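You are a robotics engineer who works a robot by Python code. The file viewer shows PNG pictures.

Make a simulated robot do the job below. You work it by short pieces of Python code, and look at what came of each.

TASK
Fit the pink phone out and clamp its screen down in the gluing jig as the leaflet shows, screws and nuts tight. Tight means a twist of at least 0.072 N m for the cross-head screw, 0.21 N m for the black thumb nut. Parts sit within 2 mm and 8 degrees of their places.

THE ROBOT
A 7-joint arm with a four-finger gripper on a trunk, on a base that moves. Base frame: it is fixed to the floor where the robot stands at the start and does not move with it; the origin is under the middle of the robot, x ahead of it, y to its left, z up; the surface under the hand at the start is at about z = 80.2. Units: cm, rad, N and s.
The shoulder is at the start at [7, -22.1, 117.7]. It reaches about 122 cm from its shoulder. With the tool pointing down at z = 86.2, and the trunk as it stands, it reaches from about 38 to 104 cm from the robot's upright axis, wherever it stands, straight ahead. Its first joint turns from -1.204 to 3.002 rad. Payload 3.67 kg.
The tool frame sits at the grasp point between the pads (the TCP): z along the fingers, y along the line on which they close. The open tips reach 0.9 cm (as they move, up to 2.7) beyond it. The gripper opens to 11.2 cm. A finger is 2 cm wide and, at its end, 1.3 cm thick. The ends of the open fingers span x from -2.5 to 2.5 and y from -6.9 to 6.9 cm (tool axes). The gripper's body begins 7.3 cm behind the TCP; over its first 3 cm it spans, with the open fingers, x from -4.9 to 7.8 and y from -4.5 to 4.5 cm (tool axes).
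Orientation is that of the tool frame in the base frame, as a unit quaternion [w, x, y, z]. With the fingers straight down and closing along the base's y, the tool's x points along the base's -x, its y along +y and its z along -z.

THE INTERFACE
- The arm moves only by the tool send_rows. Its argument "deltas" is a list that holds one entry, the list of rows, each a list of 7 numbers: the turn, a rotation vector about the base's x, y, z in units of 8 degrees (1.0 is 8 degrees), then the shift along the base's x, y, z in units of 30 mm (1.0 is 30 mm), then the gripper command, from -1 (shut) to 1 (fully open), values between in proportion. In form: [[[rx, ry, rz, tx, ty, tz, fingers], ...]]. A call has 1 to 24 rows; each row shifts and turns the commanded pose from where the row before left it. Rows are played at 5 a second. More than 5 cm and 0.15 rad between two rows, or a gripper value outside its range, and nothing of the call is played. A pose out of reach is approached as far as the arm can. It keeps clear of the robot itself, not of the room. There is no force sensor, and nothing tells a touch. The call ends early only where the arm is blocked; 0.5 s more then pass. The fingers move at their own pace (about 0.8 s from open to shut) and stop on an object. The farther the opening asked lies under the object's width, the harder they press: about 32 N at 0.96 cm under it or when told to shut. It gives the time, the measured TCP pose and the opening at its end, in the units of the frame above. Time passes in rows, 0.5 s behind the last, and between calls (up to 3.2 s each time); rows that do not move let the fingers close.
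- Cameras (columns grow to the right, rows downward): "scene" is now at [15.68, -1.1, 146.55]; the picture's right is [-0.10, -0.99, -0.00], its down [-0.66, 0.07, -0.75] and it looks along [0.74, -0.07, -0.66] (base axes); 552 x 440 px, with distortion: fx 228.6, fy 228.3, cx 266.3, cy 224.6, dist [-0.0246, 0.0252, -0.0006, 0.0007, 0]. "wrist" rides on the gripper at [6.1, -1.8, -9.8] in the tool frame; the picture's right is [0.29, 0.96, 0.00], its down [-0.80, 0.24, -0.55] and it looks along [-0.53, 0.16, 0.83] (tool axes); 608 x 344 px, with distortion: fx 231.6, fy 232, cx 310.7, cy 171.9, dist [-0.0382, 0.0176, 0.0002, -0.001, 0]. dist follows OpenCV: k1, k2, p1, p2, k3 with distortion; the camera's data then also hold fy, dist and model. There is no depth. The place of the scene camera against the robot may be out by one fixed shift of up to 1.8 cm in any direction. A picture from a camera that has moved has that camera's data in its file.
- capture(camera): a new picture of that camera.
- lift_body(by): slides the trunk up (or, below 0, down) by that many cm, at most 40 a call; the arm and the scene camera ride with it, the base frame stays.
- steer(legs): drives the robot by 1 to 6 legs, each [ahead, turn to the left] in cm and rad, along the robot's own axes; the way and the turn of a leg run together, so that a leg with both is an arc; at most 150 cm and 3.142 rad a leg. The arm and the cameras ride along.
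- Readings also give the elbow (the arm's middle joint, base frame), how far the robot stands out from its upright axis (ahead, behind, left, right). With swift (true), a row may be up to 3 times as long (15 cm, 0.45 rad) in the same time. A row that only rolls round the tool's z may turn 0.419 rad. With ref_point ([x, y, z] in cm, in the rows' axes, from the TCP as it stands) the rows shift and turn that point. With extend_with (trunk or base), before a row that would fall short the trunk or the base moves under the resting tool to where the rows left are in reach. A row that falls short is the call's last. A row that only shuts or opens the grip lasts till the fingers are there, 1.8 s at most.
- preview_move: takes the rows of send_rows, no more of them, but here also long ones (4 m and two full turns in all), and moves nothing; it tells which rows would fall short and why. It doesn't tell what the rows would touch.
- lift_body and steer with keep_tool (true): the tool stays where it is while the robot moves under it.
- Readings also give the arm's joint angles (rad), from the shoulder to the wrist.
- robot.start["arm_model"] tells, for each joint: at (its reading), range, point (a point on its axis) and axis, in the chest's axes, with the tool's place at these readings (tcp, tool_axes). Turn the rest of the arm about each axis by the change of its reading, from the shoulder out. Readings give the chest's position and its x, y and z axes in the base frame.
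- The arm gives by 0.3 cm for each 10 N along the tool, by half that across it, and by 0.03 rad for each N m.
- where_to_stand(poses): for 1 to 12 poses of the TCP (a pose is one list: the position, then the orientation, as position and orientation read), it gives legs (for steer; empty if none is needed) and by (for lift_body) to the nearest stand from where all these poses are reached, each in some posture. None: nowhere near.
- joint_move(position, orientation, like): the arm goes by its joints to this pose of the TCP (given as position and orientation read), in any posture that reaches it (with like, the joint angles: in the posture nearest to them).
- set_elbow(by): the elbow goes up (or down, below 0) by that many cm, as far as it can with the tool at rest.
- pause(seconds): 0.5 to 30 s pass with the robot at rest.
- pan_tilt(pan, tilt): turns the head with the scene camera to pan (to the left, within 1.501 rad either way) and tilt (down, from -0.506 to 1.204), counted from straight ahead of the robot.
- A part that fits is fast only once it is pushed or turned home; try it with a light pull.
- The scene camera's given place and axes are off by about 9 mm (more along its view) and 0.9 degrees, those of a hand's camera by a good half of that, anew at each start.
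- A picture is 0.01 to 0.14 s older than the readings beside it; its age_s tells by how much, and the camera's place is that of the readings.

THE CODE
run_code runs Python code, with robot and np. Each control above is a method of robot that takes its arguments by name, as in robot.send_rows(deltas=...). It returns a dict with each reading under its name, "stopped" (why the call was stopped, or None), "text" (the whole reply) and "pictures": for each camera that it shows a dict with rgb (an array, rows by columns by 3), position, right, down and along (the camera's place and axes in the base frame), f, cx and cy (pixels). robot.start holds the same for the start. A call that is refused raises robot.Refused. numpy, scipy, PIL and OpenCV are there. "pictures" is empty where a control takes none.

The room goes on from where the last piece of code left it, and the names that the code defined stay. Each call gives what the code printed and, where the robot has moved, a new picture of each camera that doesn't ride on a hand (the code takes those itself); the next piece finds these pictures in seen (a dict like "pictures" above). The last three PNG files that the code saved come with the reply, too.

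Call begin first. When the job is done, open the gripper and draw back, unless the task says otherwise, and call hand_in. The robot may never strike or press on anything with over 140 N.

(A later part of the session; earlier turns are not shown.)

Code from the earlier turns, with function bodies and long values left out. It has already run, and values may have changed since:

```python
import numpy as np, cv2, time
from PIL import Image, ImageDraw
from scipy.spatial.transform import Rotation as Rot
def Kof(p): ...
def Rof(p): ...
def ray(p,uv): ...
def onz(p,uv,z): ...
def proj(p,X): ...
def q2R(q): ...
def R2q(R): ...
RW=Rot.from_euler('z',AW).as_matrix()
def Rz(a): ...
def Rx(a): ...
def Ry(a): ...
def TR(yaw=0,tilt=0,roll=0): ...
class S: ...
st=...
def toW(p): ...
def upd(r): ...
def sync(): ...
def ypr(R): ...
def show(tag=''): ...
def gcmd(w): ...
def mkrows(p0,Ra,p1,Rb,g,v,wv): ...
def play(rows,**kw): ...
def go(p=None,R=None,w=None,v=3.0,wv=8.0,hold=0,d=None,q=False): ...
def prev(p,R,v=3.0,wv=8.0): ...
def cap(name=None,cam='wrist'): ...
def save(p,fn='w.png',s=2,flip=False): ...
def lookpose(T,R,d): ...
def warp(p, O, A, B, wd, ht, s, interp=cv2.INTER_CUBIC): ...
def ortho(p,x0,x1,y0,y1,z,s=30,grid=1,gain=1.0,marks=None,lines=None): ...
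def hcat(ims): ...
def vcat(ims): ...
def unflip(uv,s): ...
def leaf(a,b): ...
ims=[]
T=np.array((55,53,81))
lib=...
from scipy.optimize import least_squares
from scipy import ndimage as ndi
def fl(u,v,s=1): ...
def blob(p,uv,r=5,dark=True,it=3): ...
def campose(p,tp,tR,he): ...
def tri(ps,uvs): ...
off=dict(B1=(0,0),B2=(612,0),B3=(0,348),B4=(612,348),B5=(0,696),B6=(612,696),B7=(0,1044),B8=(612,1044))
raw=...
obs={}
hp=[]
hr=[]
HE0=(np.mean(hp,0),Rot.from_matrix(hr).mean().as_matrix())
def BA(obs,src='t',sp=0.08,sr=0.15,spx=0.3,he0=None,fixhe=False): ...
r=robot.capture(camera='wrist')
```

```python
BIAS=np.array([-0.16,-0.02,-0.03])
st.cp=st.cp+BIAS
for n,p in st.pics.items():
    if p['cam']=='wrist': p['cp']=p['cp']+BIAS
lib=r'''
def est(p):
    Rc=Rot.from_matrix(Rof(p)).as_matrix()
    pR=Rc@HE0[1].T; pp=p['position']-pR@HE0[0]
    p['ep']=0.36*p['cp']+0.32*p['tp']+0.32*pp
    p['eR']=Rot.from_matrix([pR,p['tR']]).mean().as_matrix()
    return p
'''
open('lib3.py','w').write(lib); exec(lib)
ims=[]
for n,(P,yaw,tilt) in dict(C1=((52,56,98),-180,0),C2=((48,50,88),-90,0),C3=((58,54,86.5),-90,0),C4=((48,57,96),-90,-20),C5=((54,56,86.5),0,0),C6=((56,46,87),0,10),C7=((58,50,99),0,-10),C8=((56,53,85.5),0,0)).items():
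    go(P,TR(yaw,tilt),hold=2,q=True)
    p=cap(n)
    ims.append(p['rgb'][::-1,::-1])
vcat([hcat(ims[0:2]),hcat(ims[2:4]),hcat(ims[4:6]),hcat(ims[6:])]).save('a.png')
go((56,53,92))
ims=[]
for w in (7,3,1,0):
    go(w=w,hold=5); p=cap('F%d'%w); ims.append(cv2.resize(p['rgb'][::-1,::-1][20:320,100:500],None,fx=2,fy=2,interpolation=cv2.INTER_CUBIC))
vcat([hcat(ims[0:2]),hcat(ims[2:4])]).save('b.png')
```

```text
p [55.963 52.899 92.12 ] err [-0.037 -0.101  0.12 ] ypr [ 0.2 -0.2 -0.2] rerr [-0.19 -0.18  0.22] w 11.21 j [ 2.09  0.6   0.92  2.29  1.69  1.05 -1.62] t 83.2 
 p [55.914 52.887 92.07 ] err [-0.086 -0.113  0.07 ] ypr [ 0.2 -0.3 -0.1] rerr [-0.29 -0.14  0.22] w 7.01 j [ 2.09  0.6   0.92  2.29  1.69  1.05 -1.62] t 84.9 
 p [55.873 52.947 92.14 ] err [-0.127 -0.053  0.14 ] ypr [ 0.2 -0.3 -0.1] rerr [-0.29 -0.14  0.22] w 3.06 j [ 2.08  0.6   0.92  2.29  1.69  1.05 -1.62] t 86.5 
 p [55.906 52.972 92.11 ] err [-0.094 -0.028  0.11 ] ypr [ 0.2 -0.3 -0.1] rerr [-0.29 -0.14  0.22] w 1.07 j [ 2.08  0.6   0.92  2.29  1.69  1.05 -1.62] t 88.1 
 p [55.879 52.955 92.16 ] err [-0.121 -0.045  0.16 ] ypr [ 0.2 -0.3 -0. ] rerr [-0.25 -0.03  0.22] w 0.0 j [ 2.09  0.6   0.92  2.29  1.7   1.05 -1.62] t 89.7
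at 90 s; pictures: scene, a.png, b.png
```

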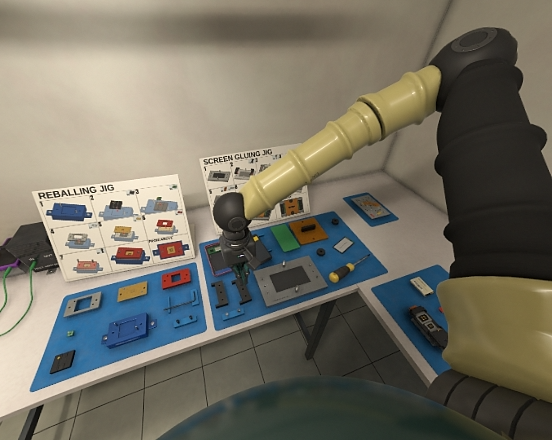

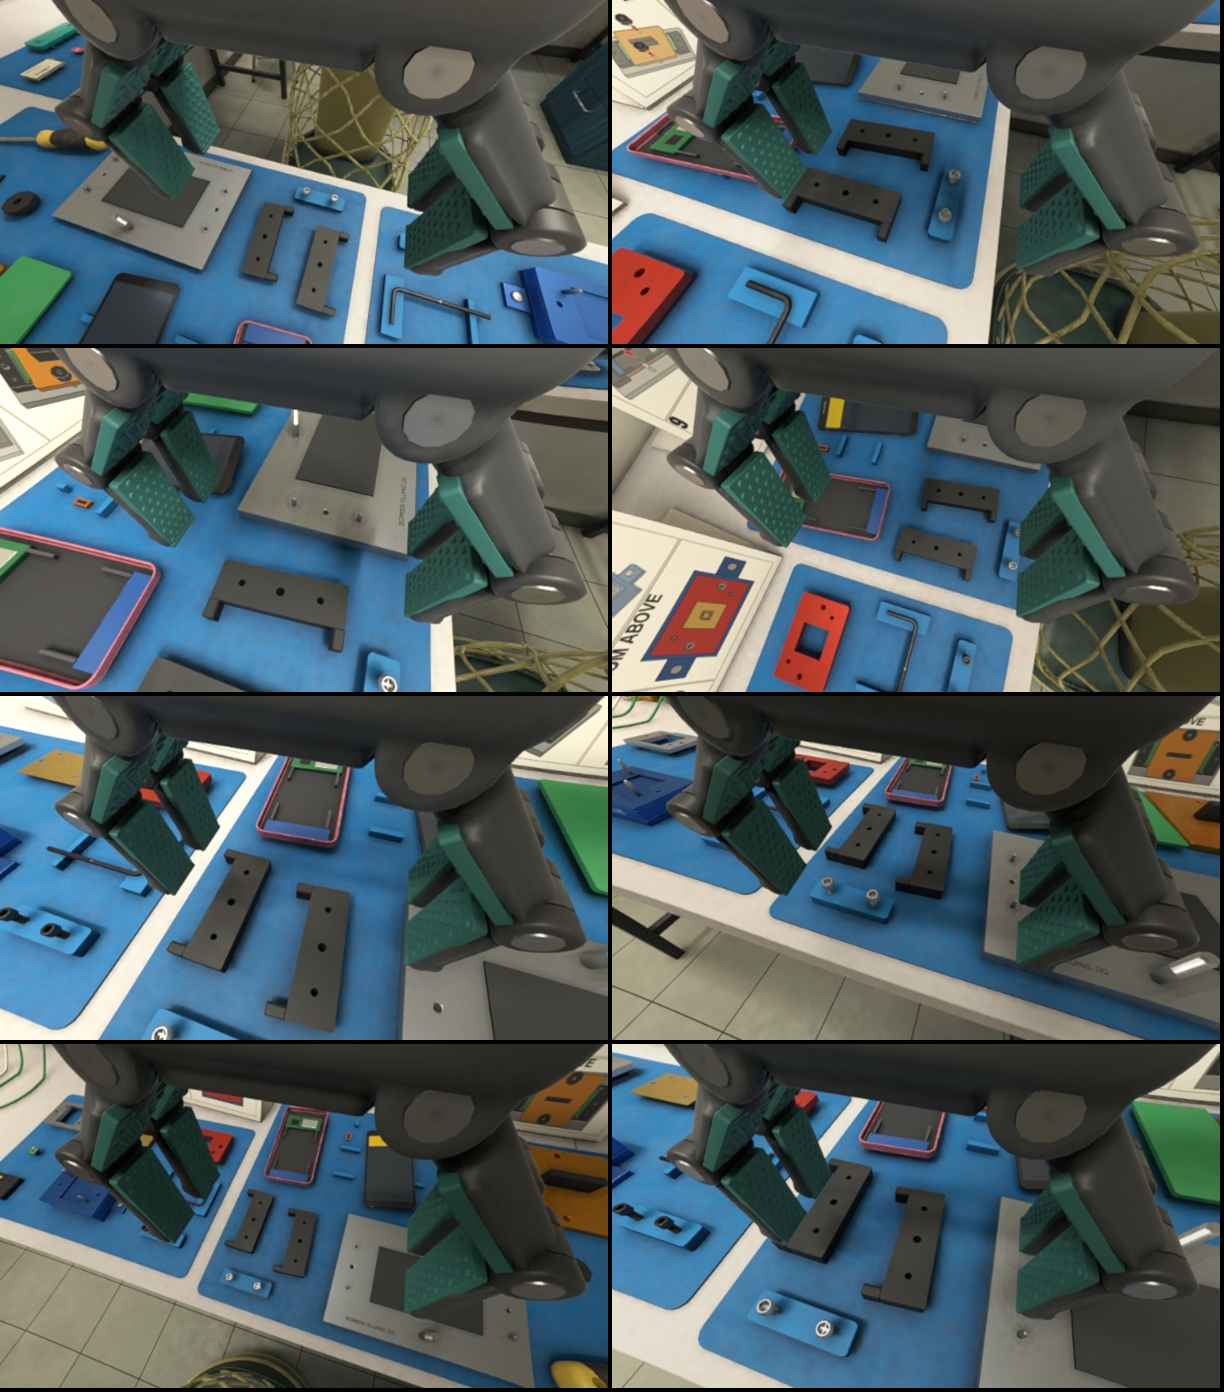

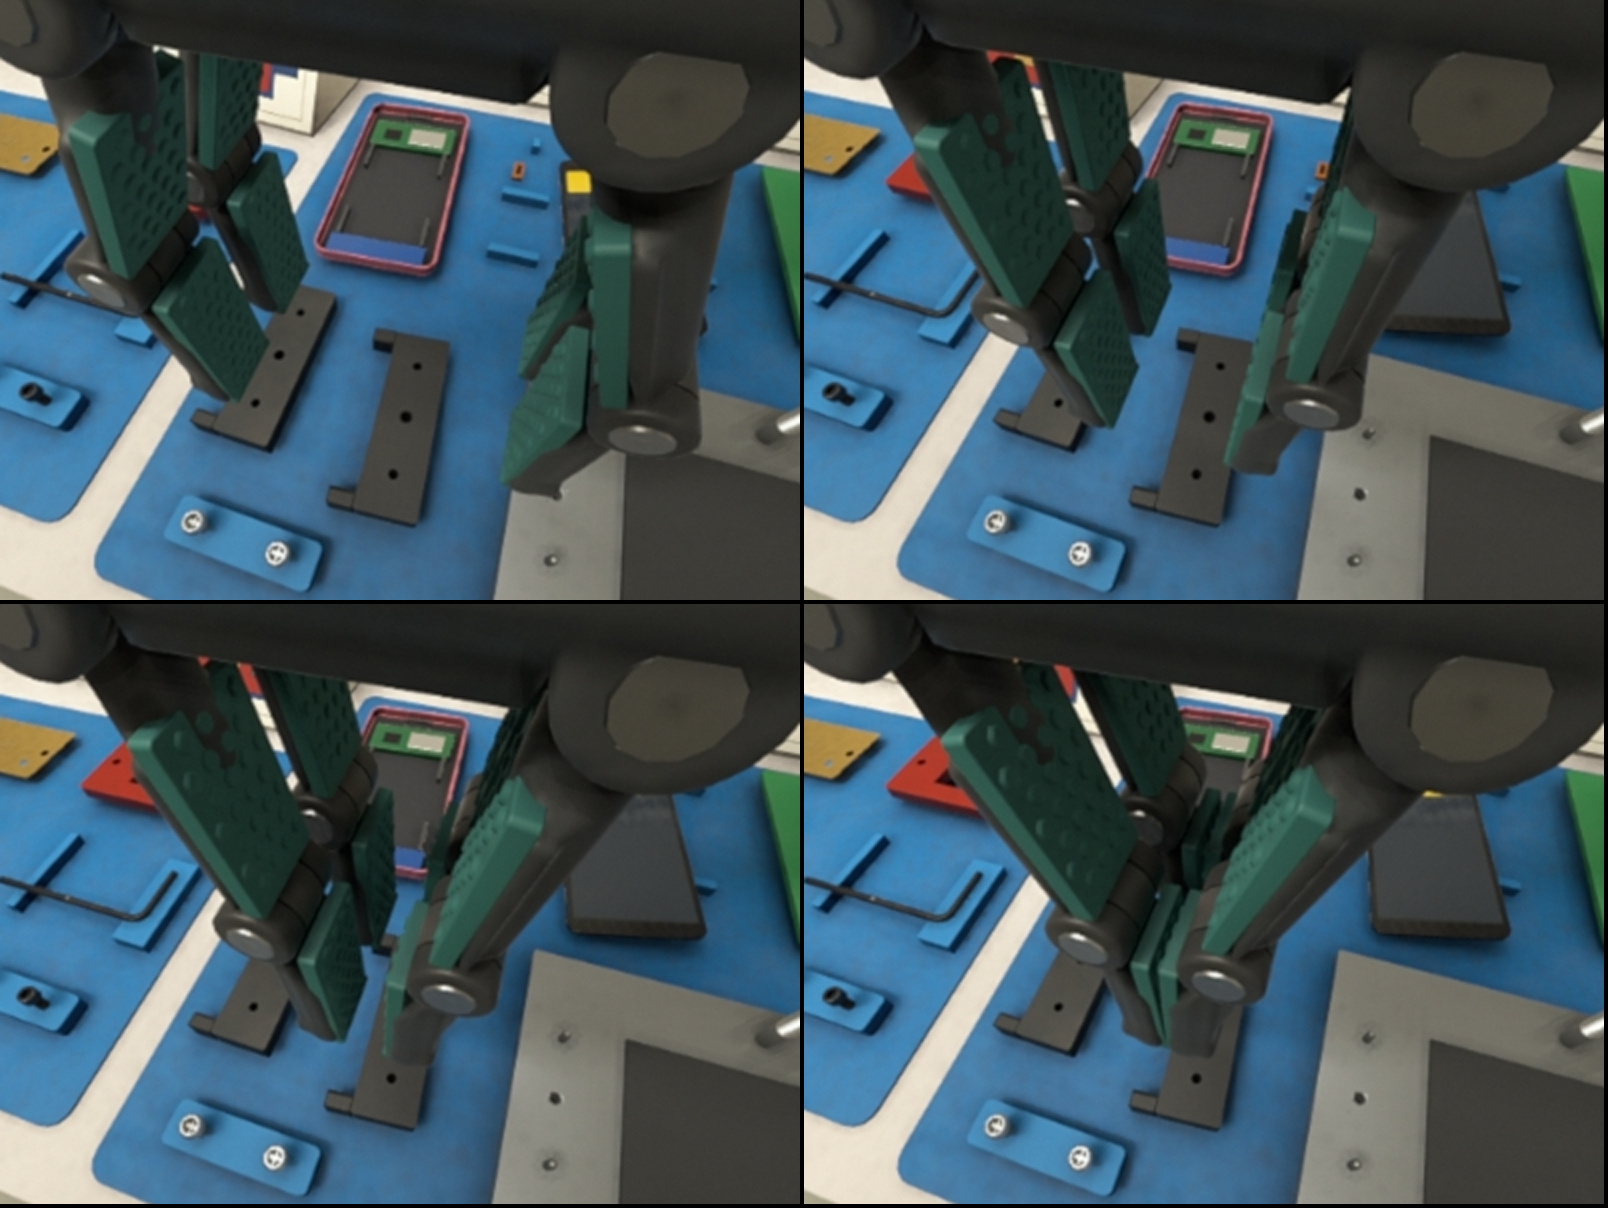

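```python
for n,p in st.pics.items():
    if p['cam']=='wrist': est(p)
def BA(obs,sp=0.05,sr=0.08,spx=0.25,he0=None,fixhe=False,fixX=None,verbose=True,prior=None):
    he0=he0 or HE0; fixX=fixX or {}; prior=prior or {}
    names=list(obs); lm=sorted({k for d in obs.values() for k in d if k not in fixX})
    X0=[tri([campose(st.pics[n],st.pics[n]['ep'],st.pics[n]['eR'],he0) for n in names if k in obs[n]],[obs[n][k] for n in names if k in obs[n]]) for k in lm]
    x0=np.r_[np.zeros(6),np.zeros(6*len(names)),np.ravel(X0)]
    def un(x):
        he=(he0[0]+x[:3],he0[1]@Rot.from_rotvec(np.radians(x[3:6])).as_matrix())
        X=dict(zip(lm,x[6+6*len(names):].reshape(-1,3))); X.update(fixX)
        return he,x[6:6+6*len(names)].reshape(-1,6),X
    res={}
    def f(x):
        he,D,X=un(x); r=[x[:3]/(0.001 if fixhe else .6),x[3:6]/(0.001 if fixhe else .7)]
        for n,dd in zip(names,D):
            p=st.pics[n]
            q=campose(p,p['ep']+dd[:3],Rot.from_rotvec(np.radians(dd[3:])).as_matrix()@p['eR'],he)
            r+= [dd[:3]/sp,dd[3:]/sr]
            if obs[n]:
                e=(proj(q,[X[k] for k in obs[n]])-np.array(list(obs[n].values()))); res[n]=e
                r+=[(e/spx).ravel()]
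        return np.concatenate(r)
    s=least_squares(f,x0,loss='soft_l1',f_scale=2); he,D,X=un(s.x); f(s.x)
    C=np.linalg.inv(s.jac.T@s.jac)
    if verbose:
        print('cost',s.cost,'n',len(s.fun)-len(s.x),'he',s.x[:6],'sd',np.sqrt(np.diag(C))[:6]); print('D std',D.std(0))
        for n in res:
            for k,e in zip(obs[n],res[n]):
                if np.linalg.norm(e)>0.9: print('  big',n,k,e)
    return he,dict(zip(names,D)),X
he,D,X=BA(obs)
vis=dict(C1='L1 L2 L3 M1 M2 M3',C2='L1 L2 L3 M1 M2 M3',C3='M1 M2 M3',C4='L1 L2 L3 M1 M2 M3',C5='L1 L2 L3 M1 M2 M3',C6='L1 L2 L3 M1 M2 M3',C7='L1 L2 L3 M1 M2 M3 JL',C8='L1 L2 L3 M1 M2 M3',F7='L1 L2 L3 M1 M2 M3',F3='M1 M2 M3 JL L3')
for n,ks in vis.items():
    p=st.pics[n]; q=campose(p,p['ep'],p['eR'],he)
    dist=np.linalg.norm(q['position']-X['M2'])
    obs[n]={k:blob(p,proj(q,X[k])[0],r=max(3,round(85/dist))) for k in ks.split()}
he,D,X=BA(obs)
for k in X: print(k,X[k])
for k in D: print(k,D[k])
```

```text
cost 5.537092025345081 n 91 he [-0.299  0.006  0.181 -0.39   0.1    0.06 ] sd [0.165 0.09  0.261 0.139 0.267 0.437]
D std [0.016 0.032 0.023 0.009 0.01  0.013]
cost 13.761461395804272 n 205 he [-0.307 -0.014  0.207 -0.362  0.178 -0.058] sd [0.042 0.044 0.089 0.095 0.125 0.179]
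D std [0.028 0.033 0.019 0.01  0.01  0.02 ]
JL [63.106 53.037 81.347]
L1 [49.359 58.185 81.396]
L2 [49.348 55.588 81.4  ]
L3 [49.338 52.994 81.401]
M1 [55.995 57.001 81.39 ]
M2 [56.184 54.413 81.394]
M3 [56.372 51.826 81.387]
B1 [ 0.017  0.078  0.008  0.015 -0.007  0.005]
B2 [ 0.029 -0.004 -0.003 -0.003 -0.005 -0.009]
B3 [-0.006  0.032 -0.013  0.006  0.009 -0.006]
B4 [ 0.002 -0.005  0.043 -0.    -0.014 -0.009]
B5 [-0.019  0.02  -0.036  0.004  0.012 -0.001]
B6 [ 0.015  0.023 -0.019  0.01   0.004  0.014]
B7 [ 0.027 -0.003 -0.038 -0.005 -0.016 -0.025]
B8 [ 0.002 -0.057  0.003 -0.022 -0.001  0.02 ]
A7 [-0.004  0.004  0.005  0.004  0.006 -0.015]
C1 [-0.01  -0.004 -0.007 -0.002  0.008 -0.001]
C2 [-0.001  0.008 -0.     0.002 -0.007 -0.   ]
C3 [ 0.03  -0.064  0.01  -0.01  -0.006 -0.004]
C4 [-0.02   0.017  0.022  0.009  0.002  0.013]
C5 [-0.028  0.001  0.018  0.001  0.001  0.06 ]
C6 [ 0.043  0.042  0.011  0.017 -0.008 -0.033]
C7 [-0.024 -0.013  0.007 -0.008  0.019  0.015]
C8 [-0.085 -0.004  0.007  0.001  0.012  0.014]
F7 [-0.008 -0.029  0.003 -0.011  0.012 -0.009]
F3 [ 0.025 -0.042 -0.022 -0.019 -0.009 -0.025]
at 90 s; pictures: none, as the robot has not moved
```

```python
HE=he; LM=dict(X); DD=dict(D)
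def toolcam(p): return campose(p,np.zeros(3),np.eye(3),HE)
def crop(p,x0,y0,x1,y1,s=6,gain=1.0,pts=None,q=None,lines=None):
    a=p['rgb'][::-1,::-1][y0:y1,x0:x1]
    if gain!=1: a=(255*(a/255.)**(1/gain)).astype(np.uint8)
    im=Image.fromarray(cv2.resize(np.ascontiguousarray(a),None,fx=s,fy=s,interpolation=cv2.INTER_CUBIC)); dr=ImageDraw.Draw(im,'RGBA')
    for x in range((x0//10+1)*10,x1,10):
        dr.line([((x-x0+.5)*s,0),((x-x0+.5)*s,6)],fill=(255,255,0,255))
        if x%20==0: dr.text(((x-x0+.5)*s-8,7),str(x),fill=(255,255,0,255))
    for y in range((y0//10+1)*10,y1,10):
        dr.line([(0,(y-y0+.5)*s),(6,(y-y0+.5)*s)],fill=(255,255,0,255))
        if y%20==0: dr.text((8,(y-y0+.5)*s-5),str(y),fill=(255,255,0,255))
    def T(X):
        uv=np.array([607,343])-proj(q,X); return (uv-[x0,y0]+.5)*s
    if pts is not None:
        for cx,cy in T(pts):
            dr.line([(cx-5,cy),(cx+5,cy)],fill=(255,0,0,255)); dr.line([(cx,cy-5),(cx,cy+5)],fill=(255,0,0,255))
    for L in (lines or []):
        L=np.array(L,float); LL=np.vstack([np.linspace(a,b,8) for a,b in zip(L[:-1],L[1:])])
        dr.line([tuple(t) for t in T(LL) if abs(t[0])<9000],fill=(255,0,0,170))
    return im
def onplane(q,uv,ax,val):
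    d=ray(q,uv); o=q['position']; return o+d*((val-o[ax])/d[:,ax])[:,None]
q=toolcam(st.pics['F7'])
for n,w,pts in [('F7',7.01,[(238,402,1),(268,348,1),(282,312,1),(307,272,1),(503,482,-1),(521,378,-1)]),('F3',3.06,[(1113-804,428,1),(1138-804,367,1),(1150-804,335,1),(1171-804,289,1),(1227-804,464,-1)]),('F1',1.07,[(345,1040-604,1),(366,978-604,1),(385,1053-604,-1)])]:
    for u,v,sg in pts:
        uv=fl((u+.5)/2-.5+100,(v+.5)/2-.5+20)
        print(n,onplane(q,uv,1,sg*w/2))
for u,v,sg in [(437,497,1),(486,422,1),(510,386,1),(549,327,1),(1012,671,-1),(1016,567,-1),(1021,515,-1),(1022,437,-1)]:
    print('open',onplane(q,fl(u,v,2.5),1,sg*5.6))
hcat([crop(st.pics['F3'],220,100,380,270,5,1.5),crop(st.pics['F1'],220,100,380,270,5,1.5)]).save('a.png')
```

```text
F7 [[2.468 3.505 2.077]]
F7 [[0.68  3.505 2.221]]
F7 [[-0.428  3.505  1.945]]
F7 [[-2.224  3.505  2.23 ]]
F7 [[ 2.62  -3.505  1.46 ]]
F7 [[-0.041 -3.505  1.355]]
F3 [[2.451 1.53  2.497]]
F3 [[0.573 1.53  2.49 ]]
F3 [[-0.463  1.53   2.369]]
F3 [[-2.38   1.53   2.582]]
F3 [[ 1.057 -1.53   7.75 ]]
F1 [[2.371 0.535 2.501]]
F1 [[0.603 0.535 2.282]]
F1 [[ 2.27  -0.535  2.931]]
open [[2.44  5.6   0.747]]
open [[0.531 5.6   0.737]]
open [[-0.514  5.6    0.742]]
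open [[-2.424  5.6    0.734]]
open [[ 2.489 -5.6    0.71 ]]
open [[ 0.569 -5.6    0.744]]
open [[-0.469 -5.6    0.601]]
open [[-2.426 -5.6    0.706]]
at 90 s; pictures: a.png
```

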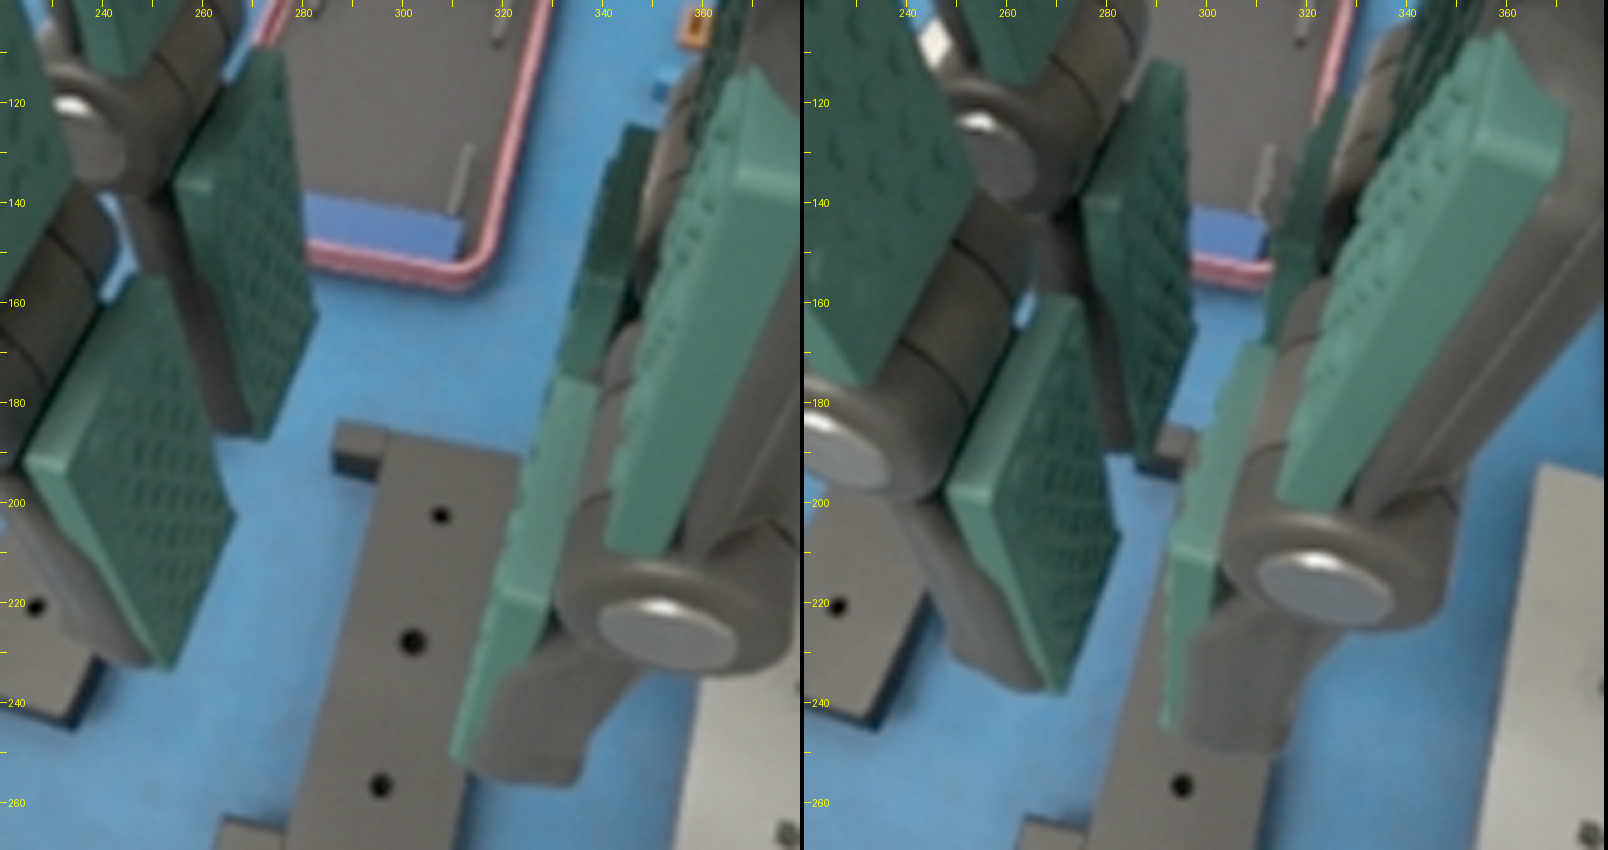

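```python
q=toolcam(st.pics['F7'])
for n,u,v in [('F3',253,234),('F3',310.5,252.5),('F1',271,238.5),('F1',292,244.5),('F7',218.8,220.8),('F7',351.2,260.8),('open',174.5,198.5),('open',404.5,268)]:
    print(n,onplane(q,fl(u,v),0,2.45))
go(w=11.2,hold=3,q=True)
ims=[]
for n,(P,yaw,tilt) in dict(J1=((65,52,87),0,0),J2=((73,52,89),0,-20),J3=((82,51,87),0,0),J4=((78,52,87),-90,0),J5=((68,52,89),-90,-15),J6=((63,55,87),-180,0),J7=((71,55,90),-180,-20),J8=((80,56,87),-180,0)).items():
    go(P,TR(yaw,tilt),hold=2,q=True)
    p=est(cap(n))
    ims.append(p['rgb'][::-1,::-1])
vcat([hcat(ims[0:2]),hcat(ims[2:4]),hcat(ims[4:6]),hcat(ims[6:])]).save('a.png')
def cam(n):
    p=st.pics[n]; d=DD.get(n,np.zeros(6))
    return campose(p,p['ep']+d[:3],Rot.from_rotvec(np.radians(d[3:])).as_matrix()@p['eR'],HE)
vcat([ortho(cam(n),59,85,44,62,81.35,s=45) for n in ('J2','J7')]).save('b.png')
```

```text
F3 [[2.45  1.624 2.62 ]]
F3 [[ 2.45  -1.593  2.768]]
F1 [[2.45  0.568 2.42 ]]
F1 [[ 2.45  -0.588  2.34 ]]
F7 [[2.45  3.533 2.147]]
F7 [[ 2.45  -3.595  2.071]]
open [[2.45  5.578 0.717]]
open [[ 2.45  -5.64   0.821]]
at 107 s; pictures: scene, a.png, b.png
```

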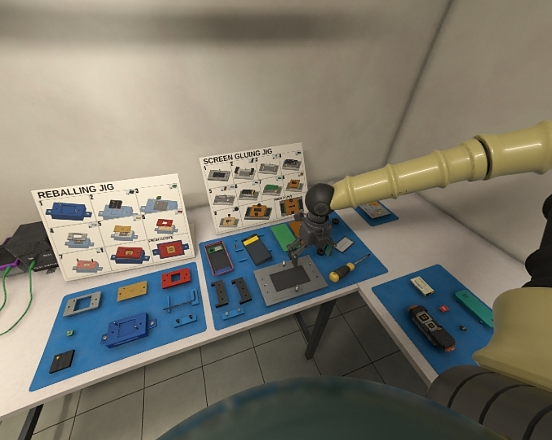

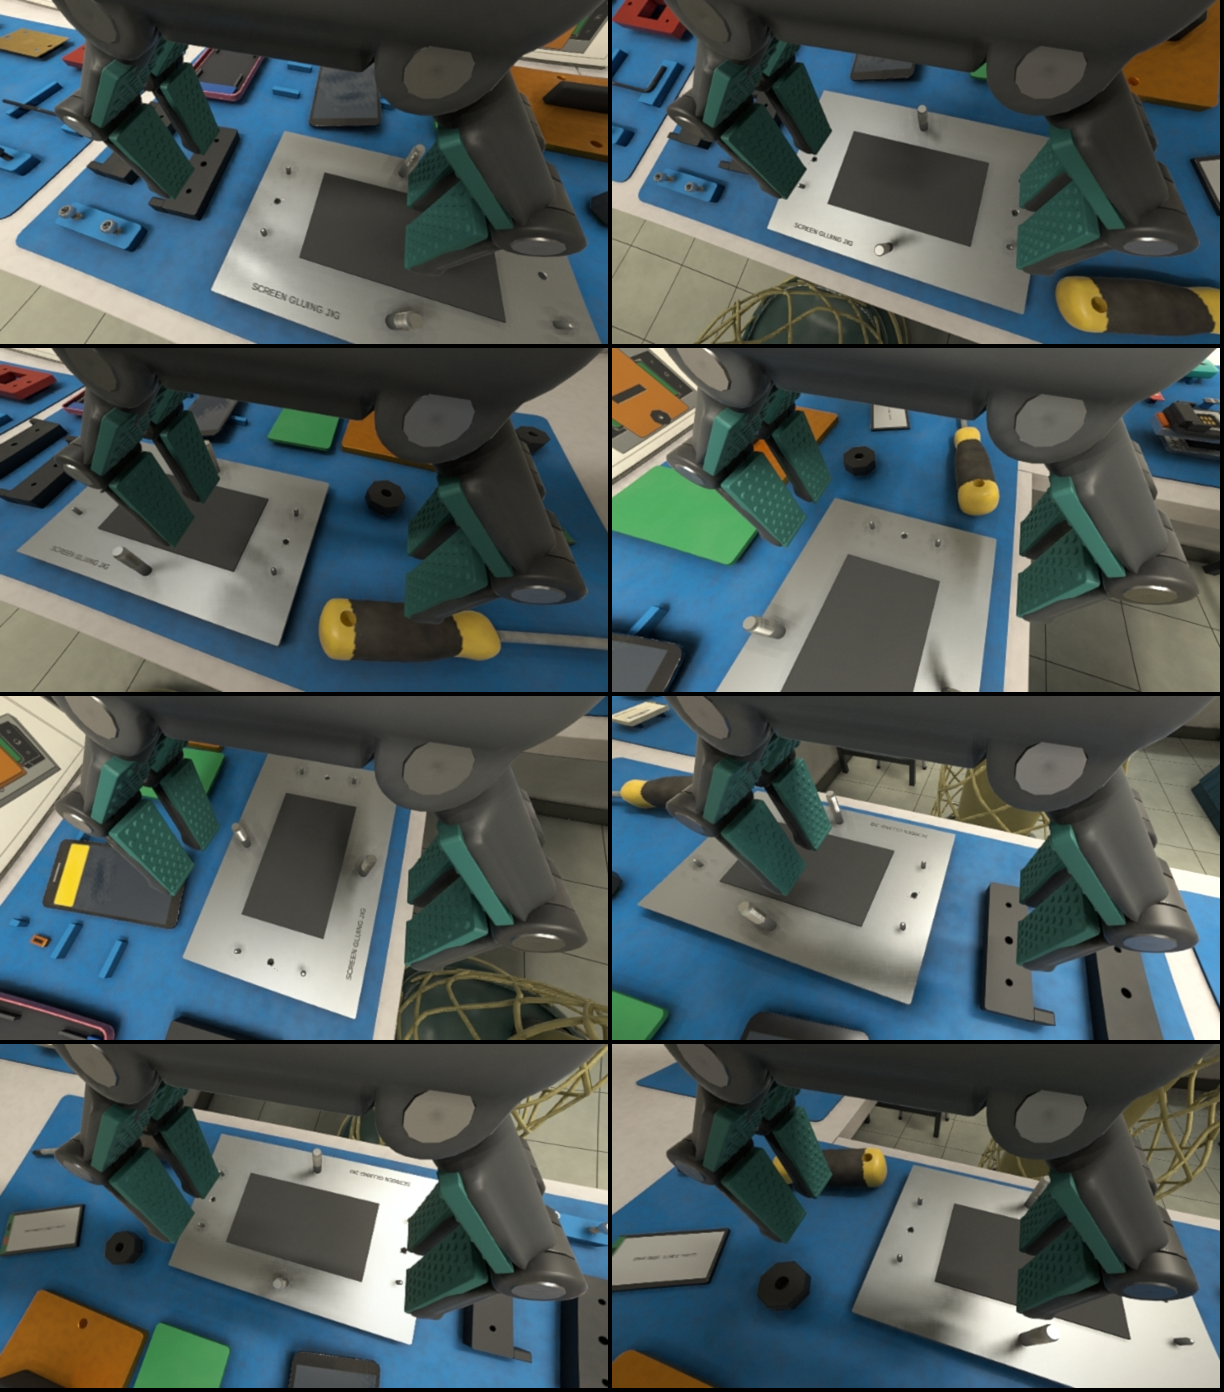

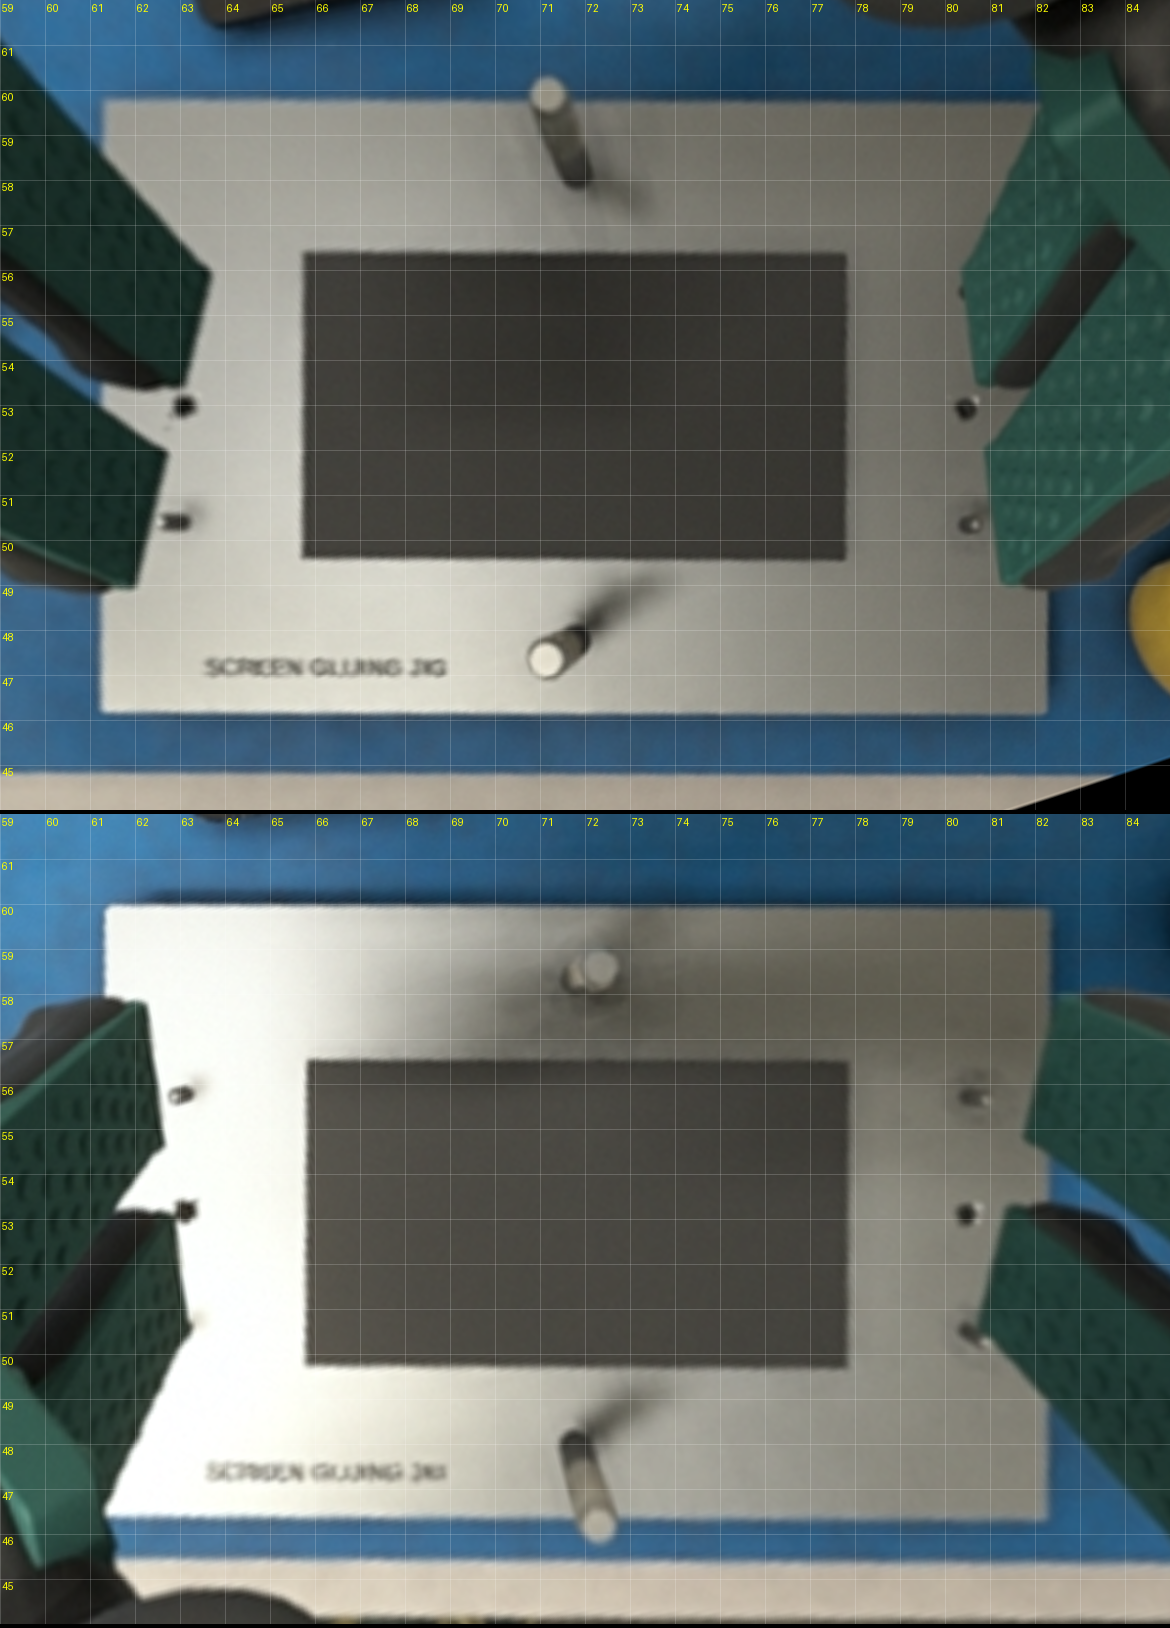

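```python
lib=r'''
def rect(c,L,W,yaw,z,cut=0.15):
    R=Rz(yaw); c=np.array([c[0],c[1],z]); a,b=L/2,W/2
    S=[[(-a+cut,-b),(a-cut,-b)],[(a,-b+cut),(a,b-cut)],[(a-cut,b),(-a+cut,b)],[(-a,b-cut),(-a,-b+cut)]]
    return [np.array([c+R@np.array([x,y,0]) for x,y in s]) for s in S]
def circ(c,r,n=16,R=np.eye(3)):
    t=np.linspace(0,2*np.pi,n+1); P=np.array(c)+(np.c_[r*np.cos(t),r*np.sin(t),0*t])@R.T
    return [P[i:i+2] for i in range(n)]
def samp(segs,ns):
    P=[];T=[]
    for s,n in zip(segs,ns):
        s=np.asarray(s,float); t=(np.arange(n)+.5)/n; P.append(s[0]+t[:,None]*(s[1]-s[0])); T.append(np.repeat((s[1]-s[0])[None],n,0))
    return np.vstack(P),np.vstack(T)
def findedges(q,P,T,rng=3,mask=None,thr=6):
    im=cv2.GaussianBlur(q['rgb'].astype(np.float32),(0,0),0.6)
    uv=proj(q,P); t=proj(q,P+T/np.linalg.norm(T,axis=1)[:,None]*0.02)-uv; t/=np.linalg.norm(t,axis=1)[:,None]+1e-9; nr=np.c_[-t[:,1],t[:,0]]
    ss=np.arange(-rng-1,rng+1.01,0.25); prof=0
    for k in (-1,0,1):
        G=(uv[:,None]+ss[None,:,None]*nr[:,None]+k*t[:,None]).astype(np.float32)
        prof=prof+np.stack([ndi.map_coordinates(im[...,c],[G[...,1],G[...,0]],order=1,mode='nearest') for c in range(3)],-1)/3
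    g=np.linalg.norm(prof[:,4:]-prof[:,:-4],axis=2)/1.73; s2=ss[2:-2]
    i=np.argmax(g*np.exp(-0.5*(s2/(1.2*rng))**2),1); ok=(i>1)&(i<len(s2)-2); off=np.zeros(len(P))
    for j in range(len(P)):
        k=i[j]
        while 0<k<len(s2)-1 and (g[j,k+1]>g[j,k] or g[j,k-1]>g[j,k]): k+= 1 if g[j,k+1]>g[j,k-1] else -1
        a,b=max(0,k-4),min(len(s2),k+5); w=np.clip(g[j,a:b]-0.7*g[j,k],0,None)+1e-9; off[j]=(w*s2[a:b]).sum()/w.sum()
    ok&=g[np.arange(len(P)),i]>thr
    H,Wd=im.shape[:2]
    ok&=(uv[:,0]>4)&(uv[:,0]<Wd-5)&(uv[:,1]>4)&(uv[:,1]<H-5)
    if mask is not None:
        ii=np.clip(np.round(uv).astype(int),0,[Wd-1,H-1]); ok&=~mask[ii[:,1],ii[:,0]]
    return uv+off[:,None]*nr,nr,ok
def camd(n,d):
    p=st.pics[n]; return campose(p,p['ep']+d[:3],Rot.from_rotvec(np.radians(d[3:])).as_matrix()@p['eR'],HE)
def cam(n): return camd(n,DD.get(n,np.zeros(6)))
def maskof(n):
    p=st.pics[n]
    if 'mask' in p: return p['mask']
    return gmask(p['w'])
def fit(model,x0,names,sig=None,free=False,rngs=(4,2,1.5),sp=0.05,sr=0.1,spx=0.5,step=0.35,thr=6,verbose=True,inhand=False,store=True):
    # model(x,name)-> list of segments ; free: also refine the views
    x0=np.array(x0,float); nx=len(x0); sig=np.ones(nx) if sig is None else np.array(sig,float)
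    z=np.r_[x0,np.concatenate([DD.get(n,np.zeros(6)) for n in names])] if free else x0.copy()
    def cq(z,i,n): 
        if inhand: return toolcam(st.pics[n])
        return camd(n,z[nx+6*i:nx+6*i+6]) if free else cam(n)
    NS={n:[max(1,int(np.linalg.norm(np.asarray(s[1])-np.asarray(s[0]))/step)) for s in model(x0,n)] for n in names}
    for rng in rngs:
        E={}
        for i,n in enumerate(names):
            P,T=samp(model(z[:nx],n),NS[n]); E[n]=findedges(cq(z,i,n),P,T,rng,maskof(n),thr)
        def f(z):
            r=[(z[:nx]-x0)/sig]
            for i,n in enumerate(names):
                P,T=samp(model(z[:nx],n),NS[n]); m,nr,ok=E[n]
                e=((proj(cq(z,i,n),P[ok])-m[ok])*nr[ok]).sum(1)/spx
                r.append(np.sign(e)*np.sqrt(np.log1p(e*e)))
                if free: r+=[z[nx+6*i:nx+6*i+3]/sp,z[nx+6*i+3:nx+6*i+6]/sr]
            return np.concatenate(r)
        s=least_squares(f,z,max_nfev=25); z=s.x
    if verbose:
        C=np.linalg.inv(s.jac.T@s.jac); 
        if nx: print('fit',z[:nx],'sd',np.sqrt(np.diag(C))[:nx])
        for i,n in enumerate(names):
            P,T=samp(model(z[:nx],n),NS[n]); m,nr,ok=E[n]; e=((proj(cq(z,i,n),P[ok])-m[ok])*nr[ok]).sum(1)
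            print('  ',n,'n',ok.sum(),'med %.2f'%(np.median(abs(e)) if ok.any() else -1),z[nx+6*i:nx+6*i+6] if free else '')
    if free and store:
        for i,n in enumerate(names): DD[n]=z[nx+6*i:nx+6*i+6].copy()
    return z[:nx]
def tipz(w): return float(np.interp(w,[0,1,3,5,7,9,11.2],[2.55,2.55,2.52,2.37,2.08,1.55,0.76]))
_gm={}
def gmask(w):
    k=round(w*5)
    if k in _gm: return _gm[k]
    q=toolcam(st.pics['F7']); m=np.zeros((344,608),np.uint8); tz=tipz(w)
    def hull(P): cv2.fillConvexPoly(m,cv2.convexHull(np.round(proj(q,P)).astype(np.int32)),1)
    for sy in (1,-1):
        for xa,xb in ((0.45,2.5),(-2.5,-0.45)):
            tip=[(x,sy*(w/2+dy),tz+dz) for x in (xa,xb) for dy,dz in ((0,0),(1.25,0.1))]
            mid=[(x,sy*(w/2+dy),tz-dz) for x in (xa-.1,xb+.15) for dy,dz in ((0.1,2.9),(1.9,2.9),(1.9,4.0),(0.3,4.0))]
            top=[(x,sy*y,z) for x in (xa-.1,xb+.15) for y,z in ((1.9,-6.6),(4.4,-6.9))]
            hull(tip+mid); hull(mid+top)
    body=np.array([(40,0),(608,0),(608,10),(520,60),(500,95),(450,117),(400,112),(372,78),(170,48),(140,66),(90,52)])
    cv2.fillPoly(m,[np.array([607,343])-body],1)
    m=cv2.dilate(m,np.ones((5,5),np.uint8))>0; _gm[k]=m; return m
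'''
open('lib4.py','w').write(lib); exec(lib)
ims=[]
for n in ('J2','F7','F3','F1'):
    a=st.pics[n]['rgb'].copy(); m=maskof(n); a[m]=a[m]//2+np.array([100,0,0],np.uint8); ims.append(a[::-1,::-1])
vcat([hcat(ims[:2]),hcat(ims[2:])]).save('a.png')
def jigm(x,n=None): return rect(x[:2],x[4],x[5],x[3],x[2])+rect(x[:2],x[6],x[7],x[3],x[2]+x[8])
JN=['J%d'%i for i in range(1,9)]
t=time.time()
JX=fit(jigm,[71.75,53.05,81.35,-0.2,21,13.6,12.1,6.8,0.02],JN,sig=[.5,.5,.5,1,.3,.3,.3,.3,.1],free=True)
print(time.time()-t)
```

```text
fit [71.844 53.057 81.315 -0.193 21.048 13.629 12.034  6.821  0.112] sd [0.018 0.018 0.038 0.037 0.041 0.026 0.024 0.014 0.007]
   J1 n 164 med 0.09 [-0.032 -0.03  -0.039 -0.024 -0.09   0.014]
   J2 n 210 med 0.09 [ 0.048  0.086 -0.012  0.097 -0.067 -0.018]
   J3 n 213 med 0.07 [ 0.005  0.028  0.046  0.073 -0.103  0.009]
   J4 n 161 med 0.05 [-0.078  0.007  0.051  0.046 -0.018  0.032]
   J5 n 217 med 0.06 [-0.019 -0.041  0.031 -0.005 -0.038  0.068]
   J6 n 218 med 0.09 [ 0.031  0.002 -0.043  0.028  0.125 -0.081]
   J7 n 207 med 0.08 [ 0.026 -0.067  0.01  -0.055  0.026  0.009]
   J8 n 151 med 0.08 [ 0.017  0.014 -0.045 -0.02   0.131 -0.083]
11.463950157165527
at 107 s; pictures: a.png
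```

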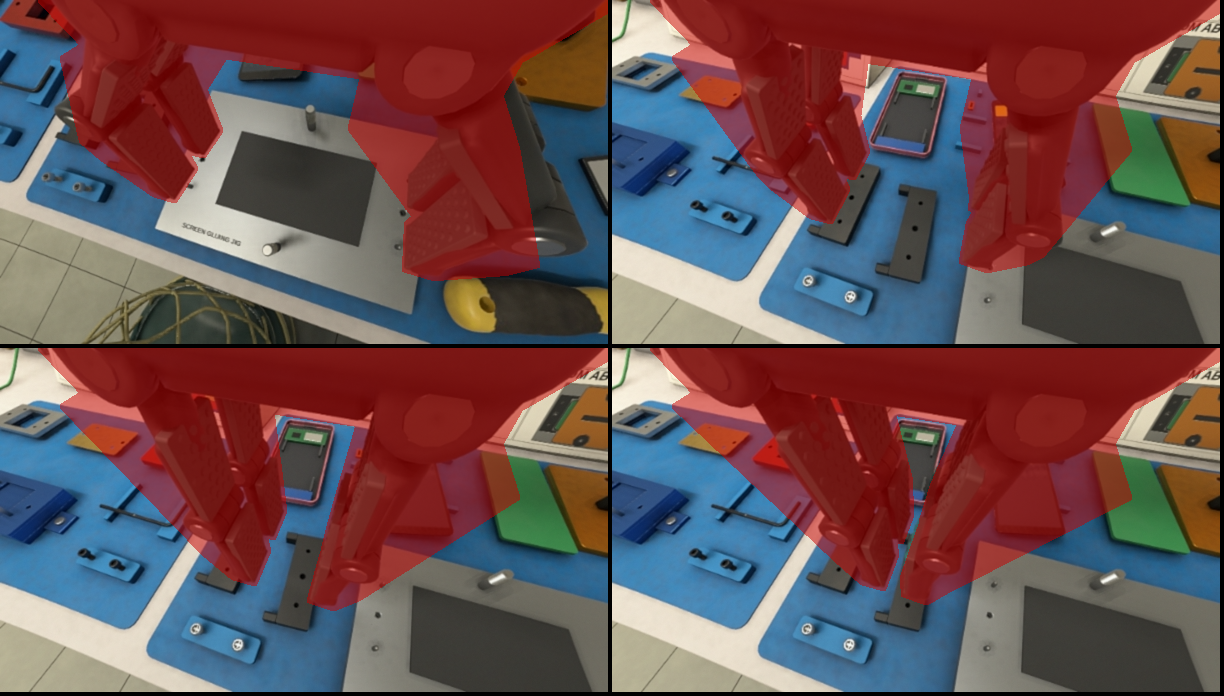

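```python
src=open('lib4.py').read().replace("((1.9,-6.6),(4.4,-6.9))","((2.0,-5.0),(max(3.6,w/2+1.2),-5.0))"); open('lib4.py','w').write(src); exec(src)
hcat([ortho(cam(n),46,60,45,61,81.39,s=50,gain=1.5) for n in ('B2','B4')]).save('a.png')
vcat([hcat([crop(st.pics['C8'],130,230,260,330,6,1.3),crop(st.pics['C6'],180,150,310,250,6,1.3)]),hcat([crop(st.pics['J1'],230,150,360,250,6,1.3),crop(st.pics['J8'],240,130,370,230,6,1.3)])]).save('b.png')
```

```text
at 107 s; pictures: a.png, b.png
```

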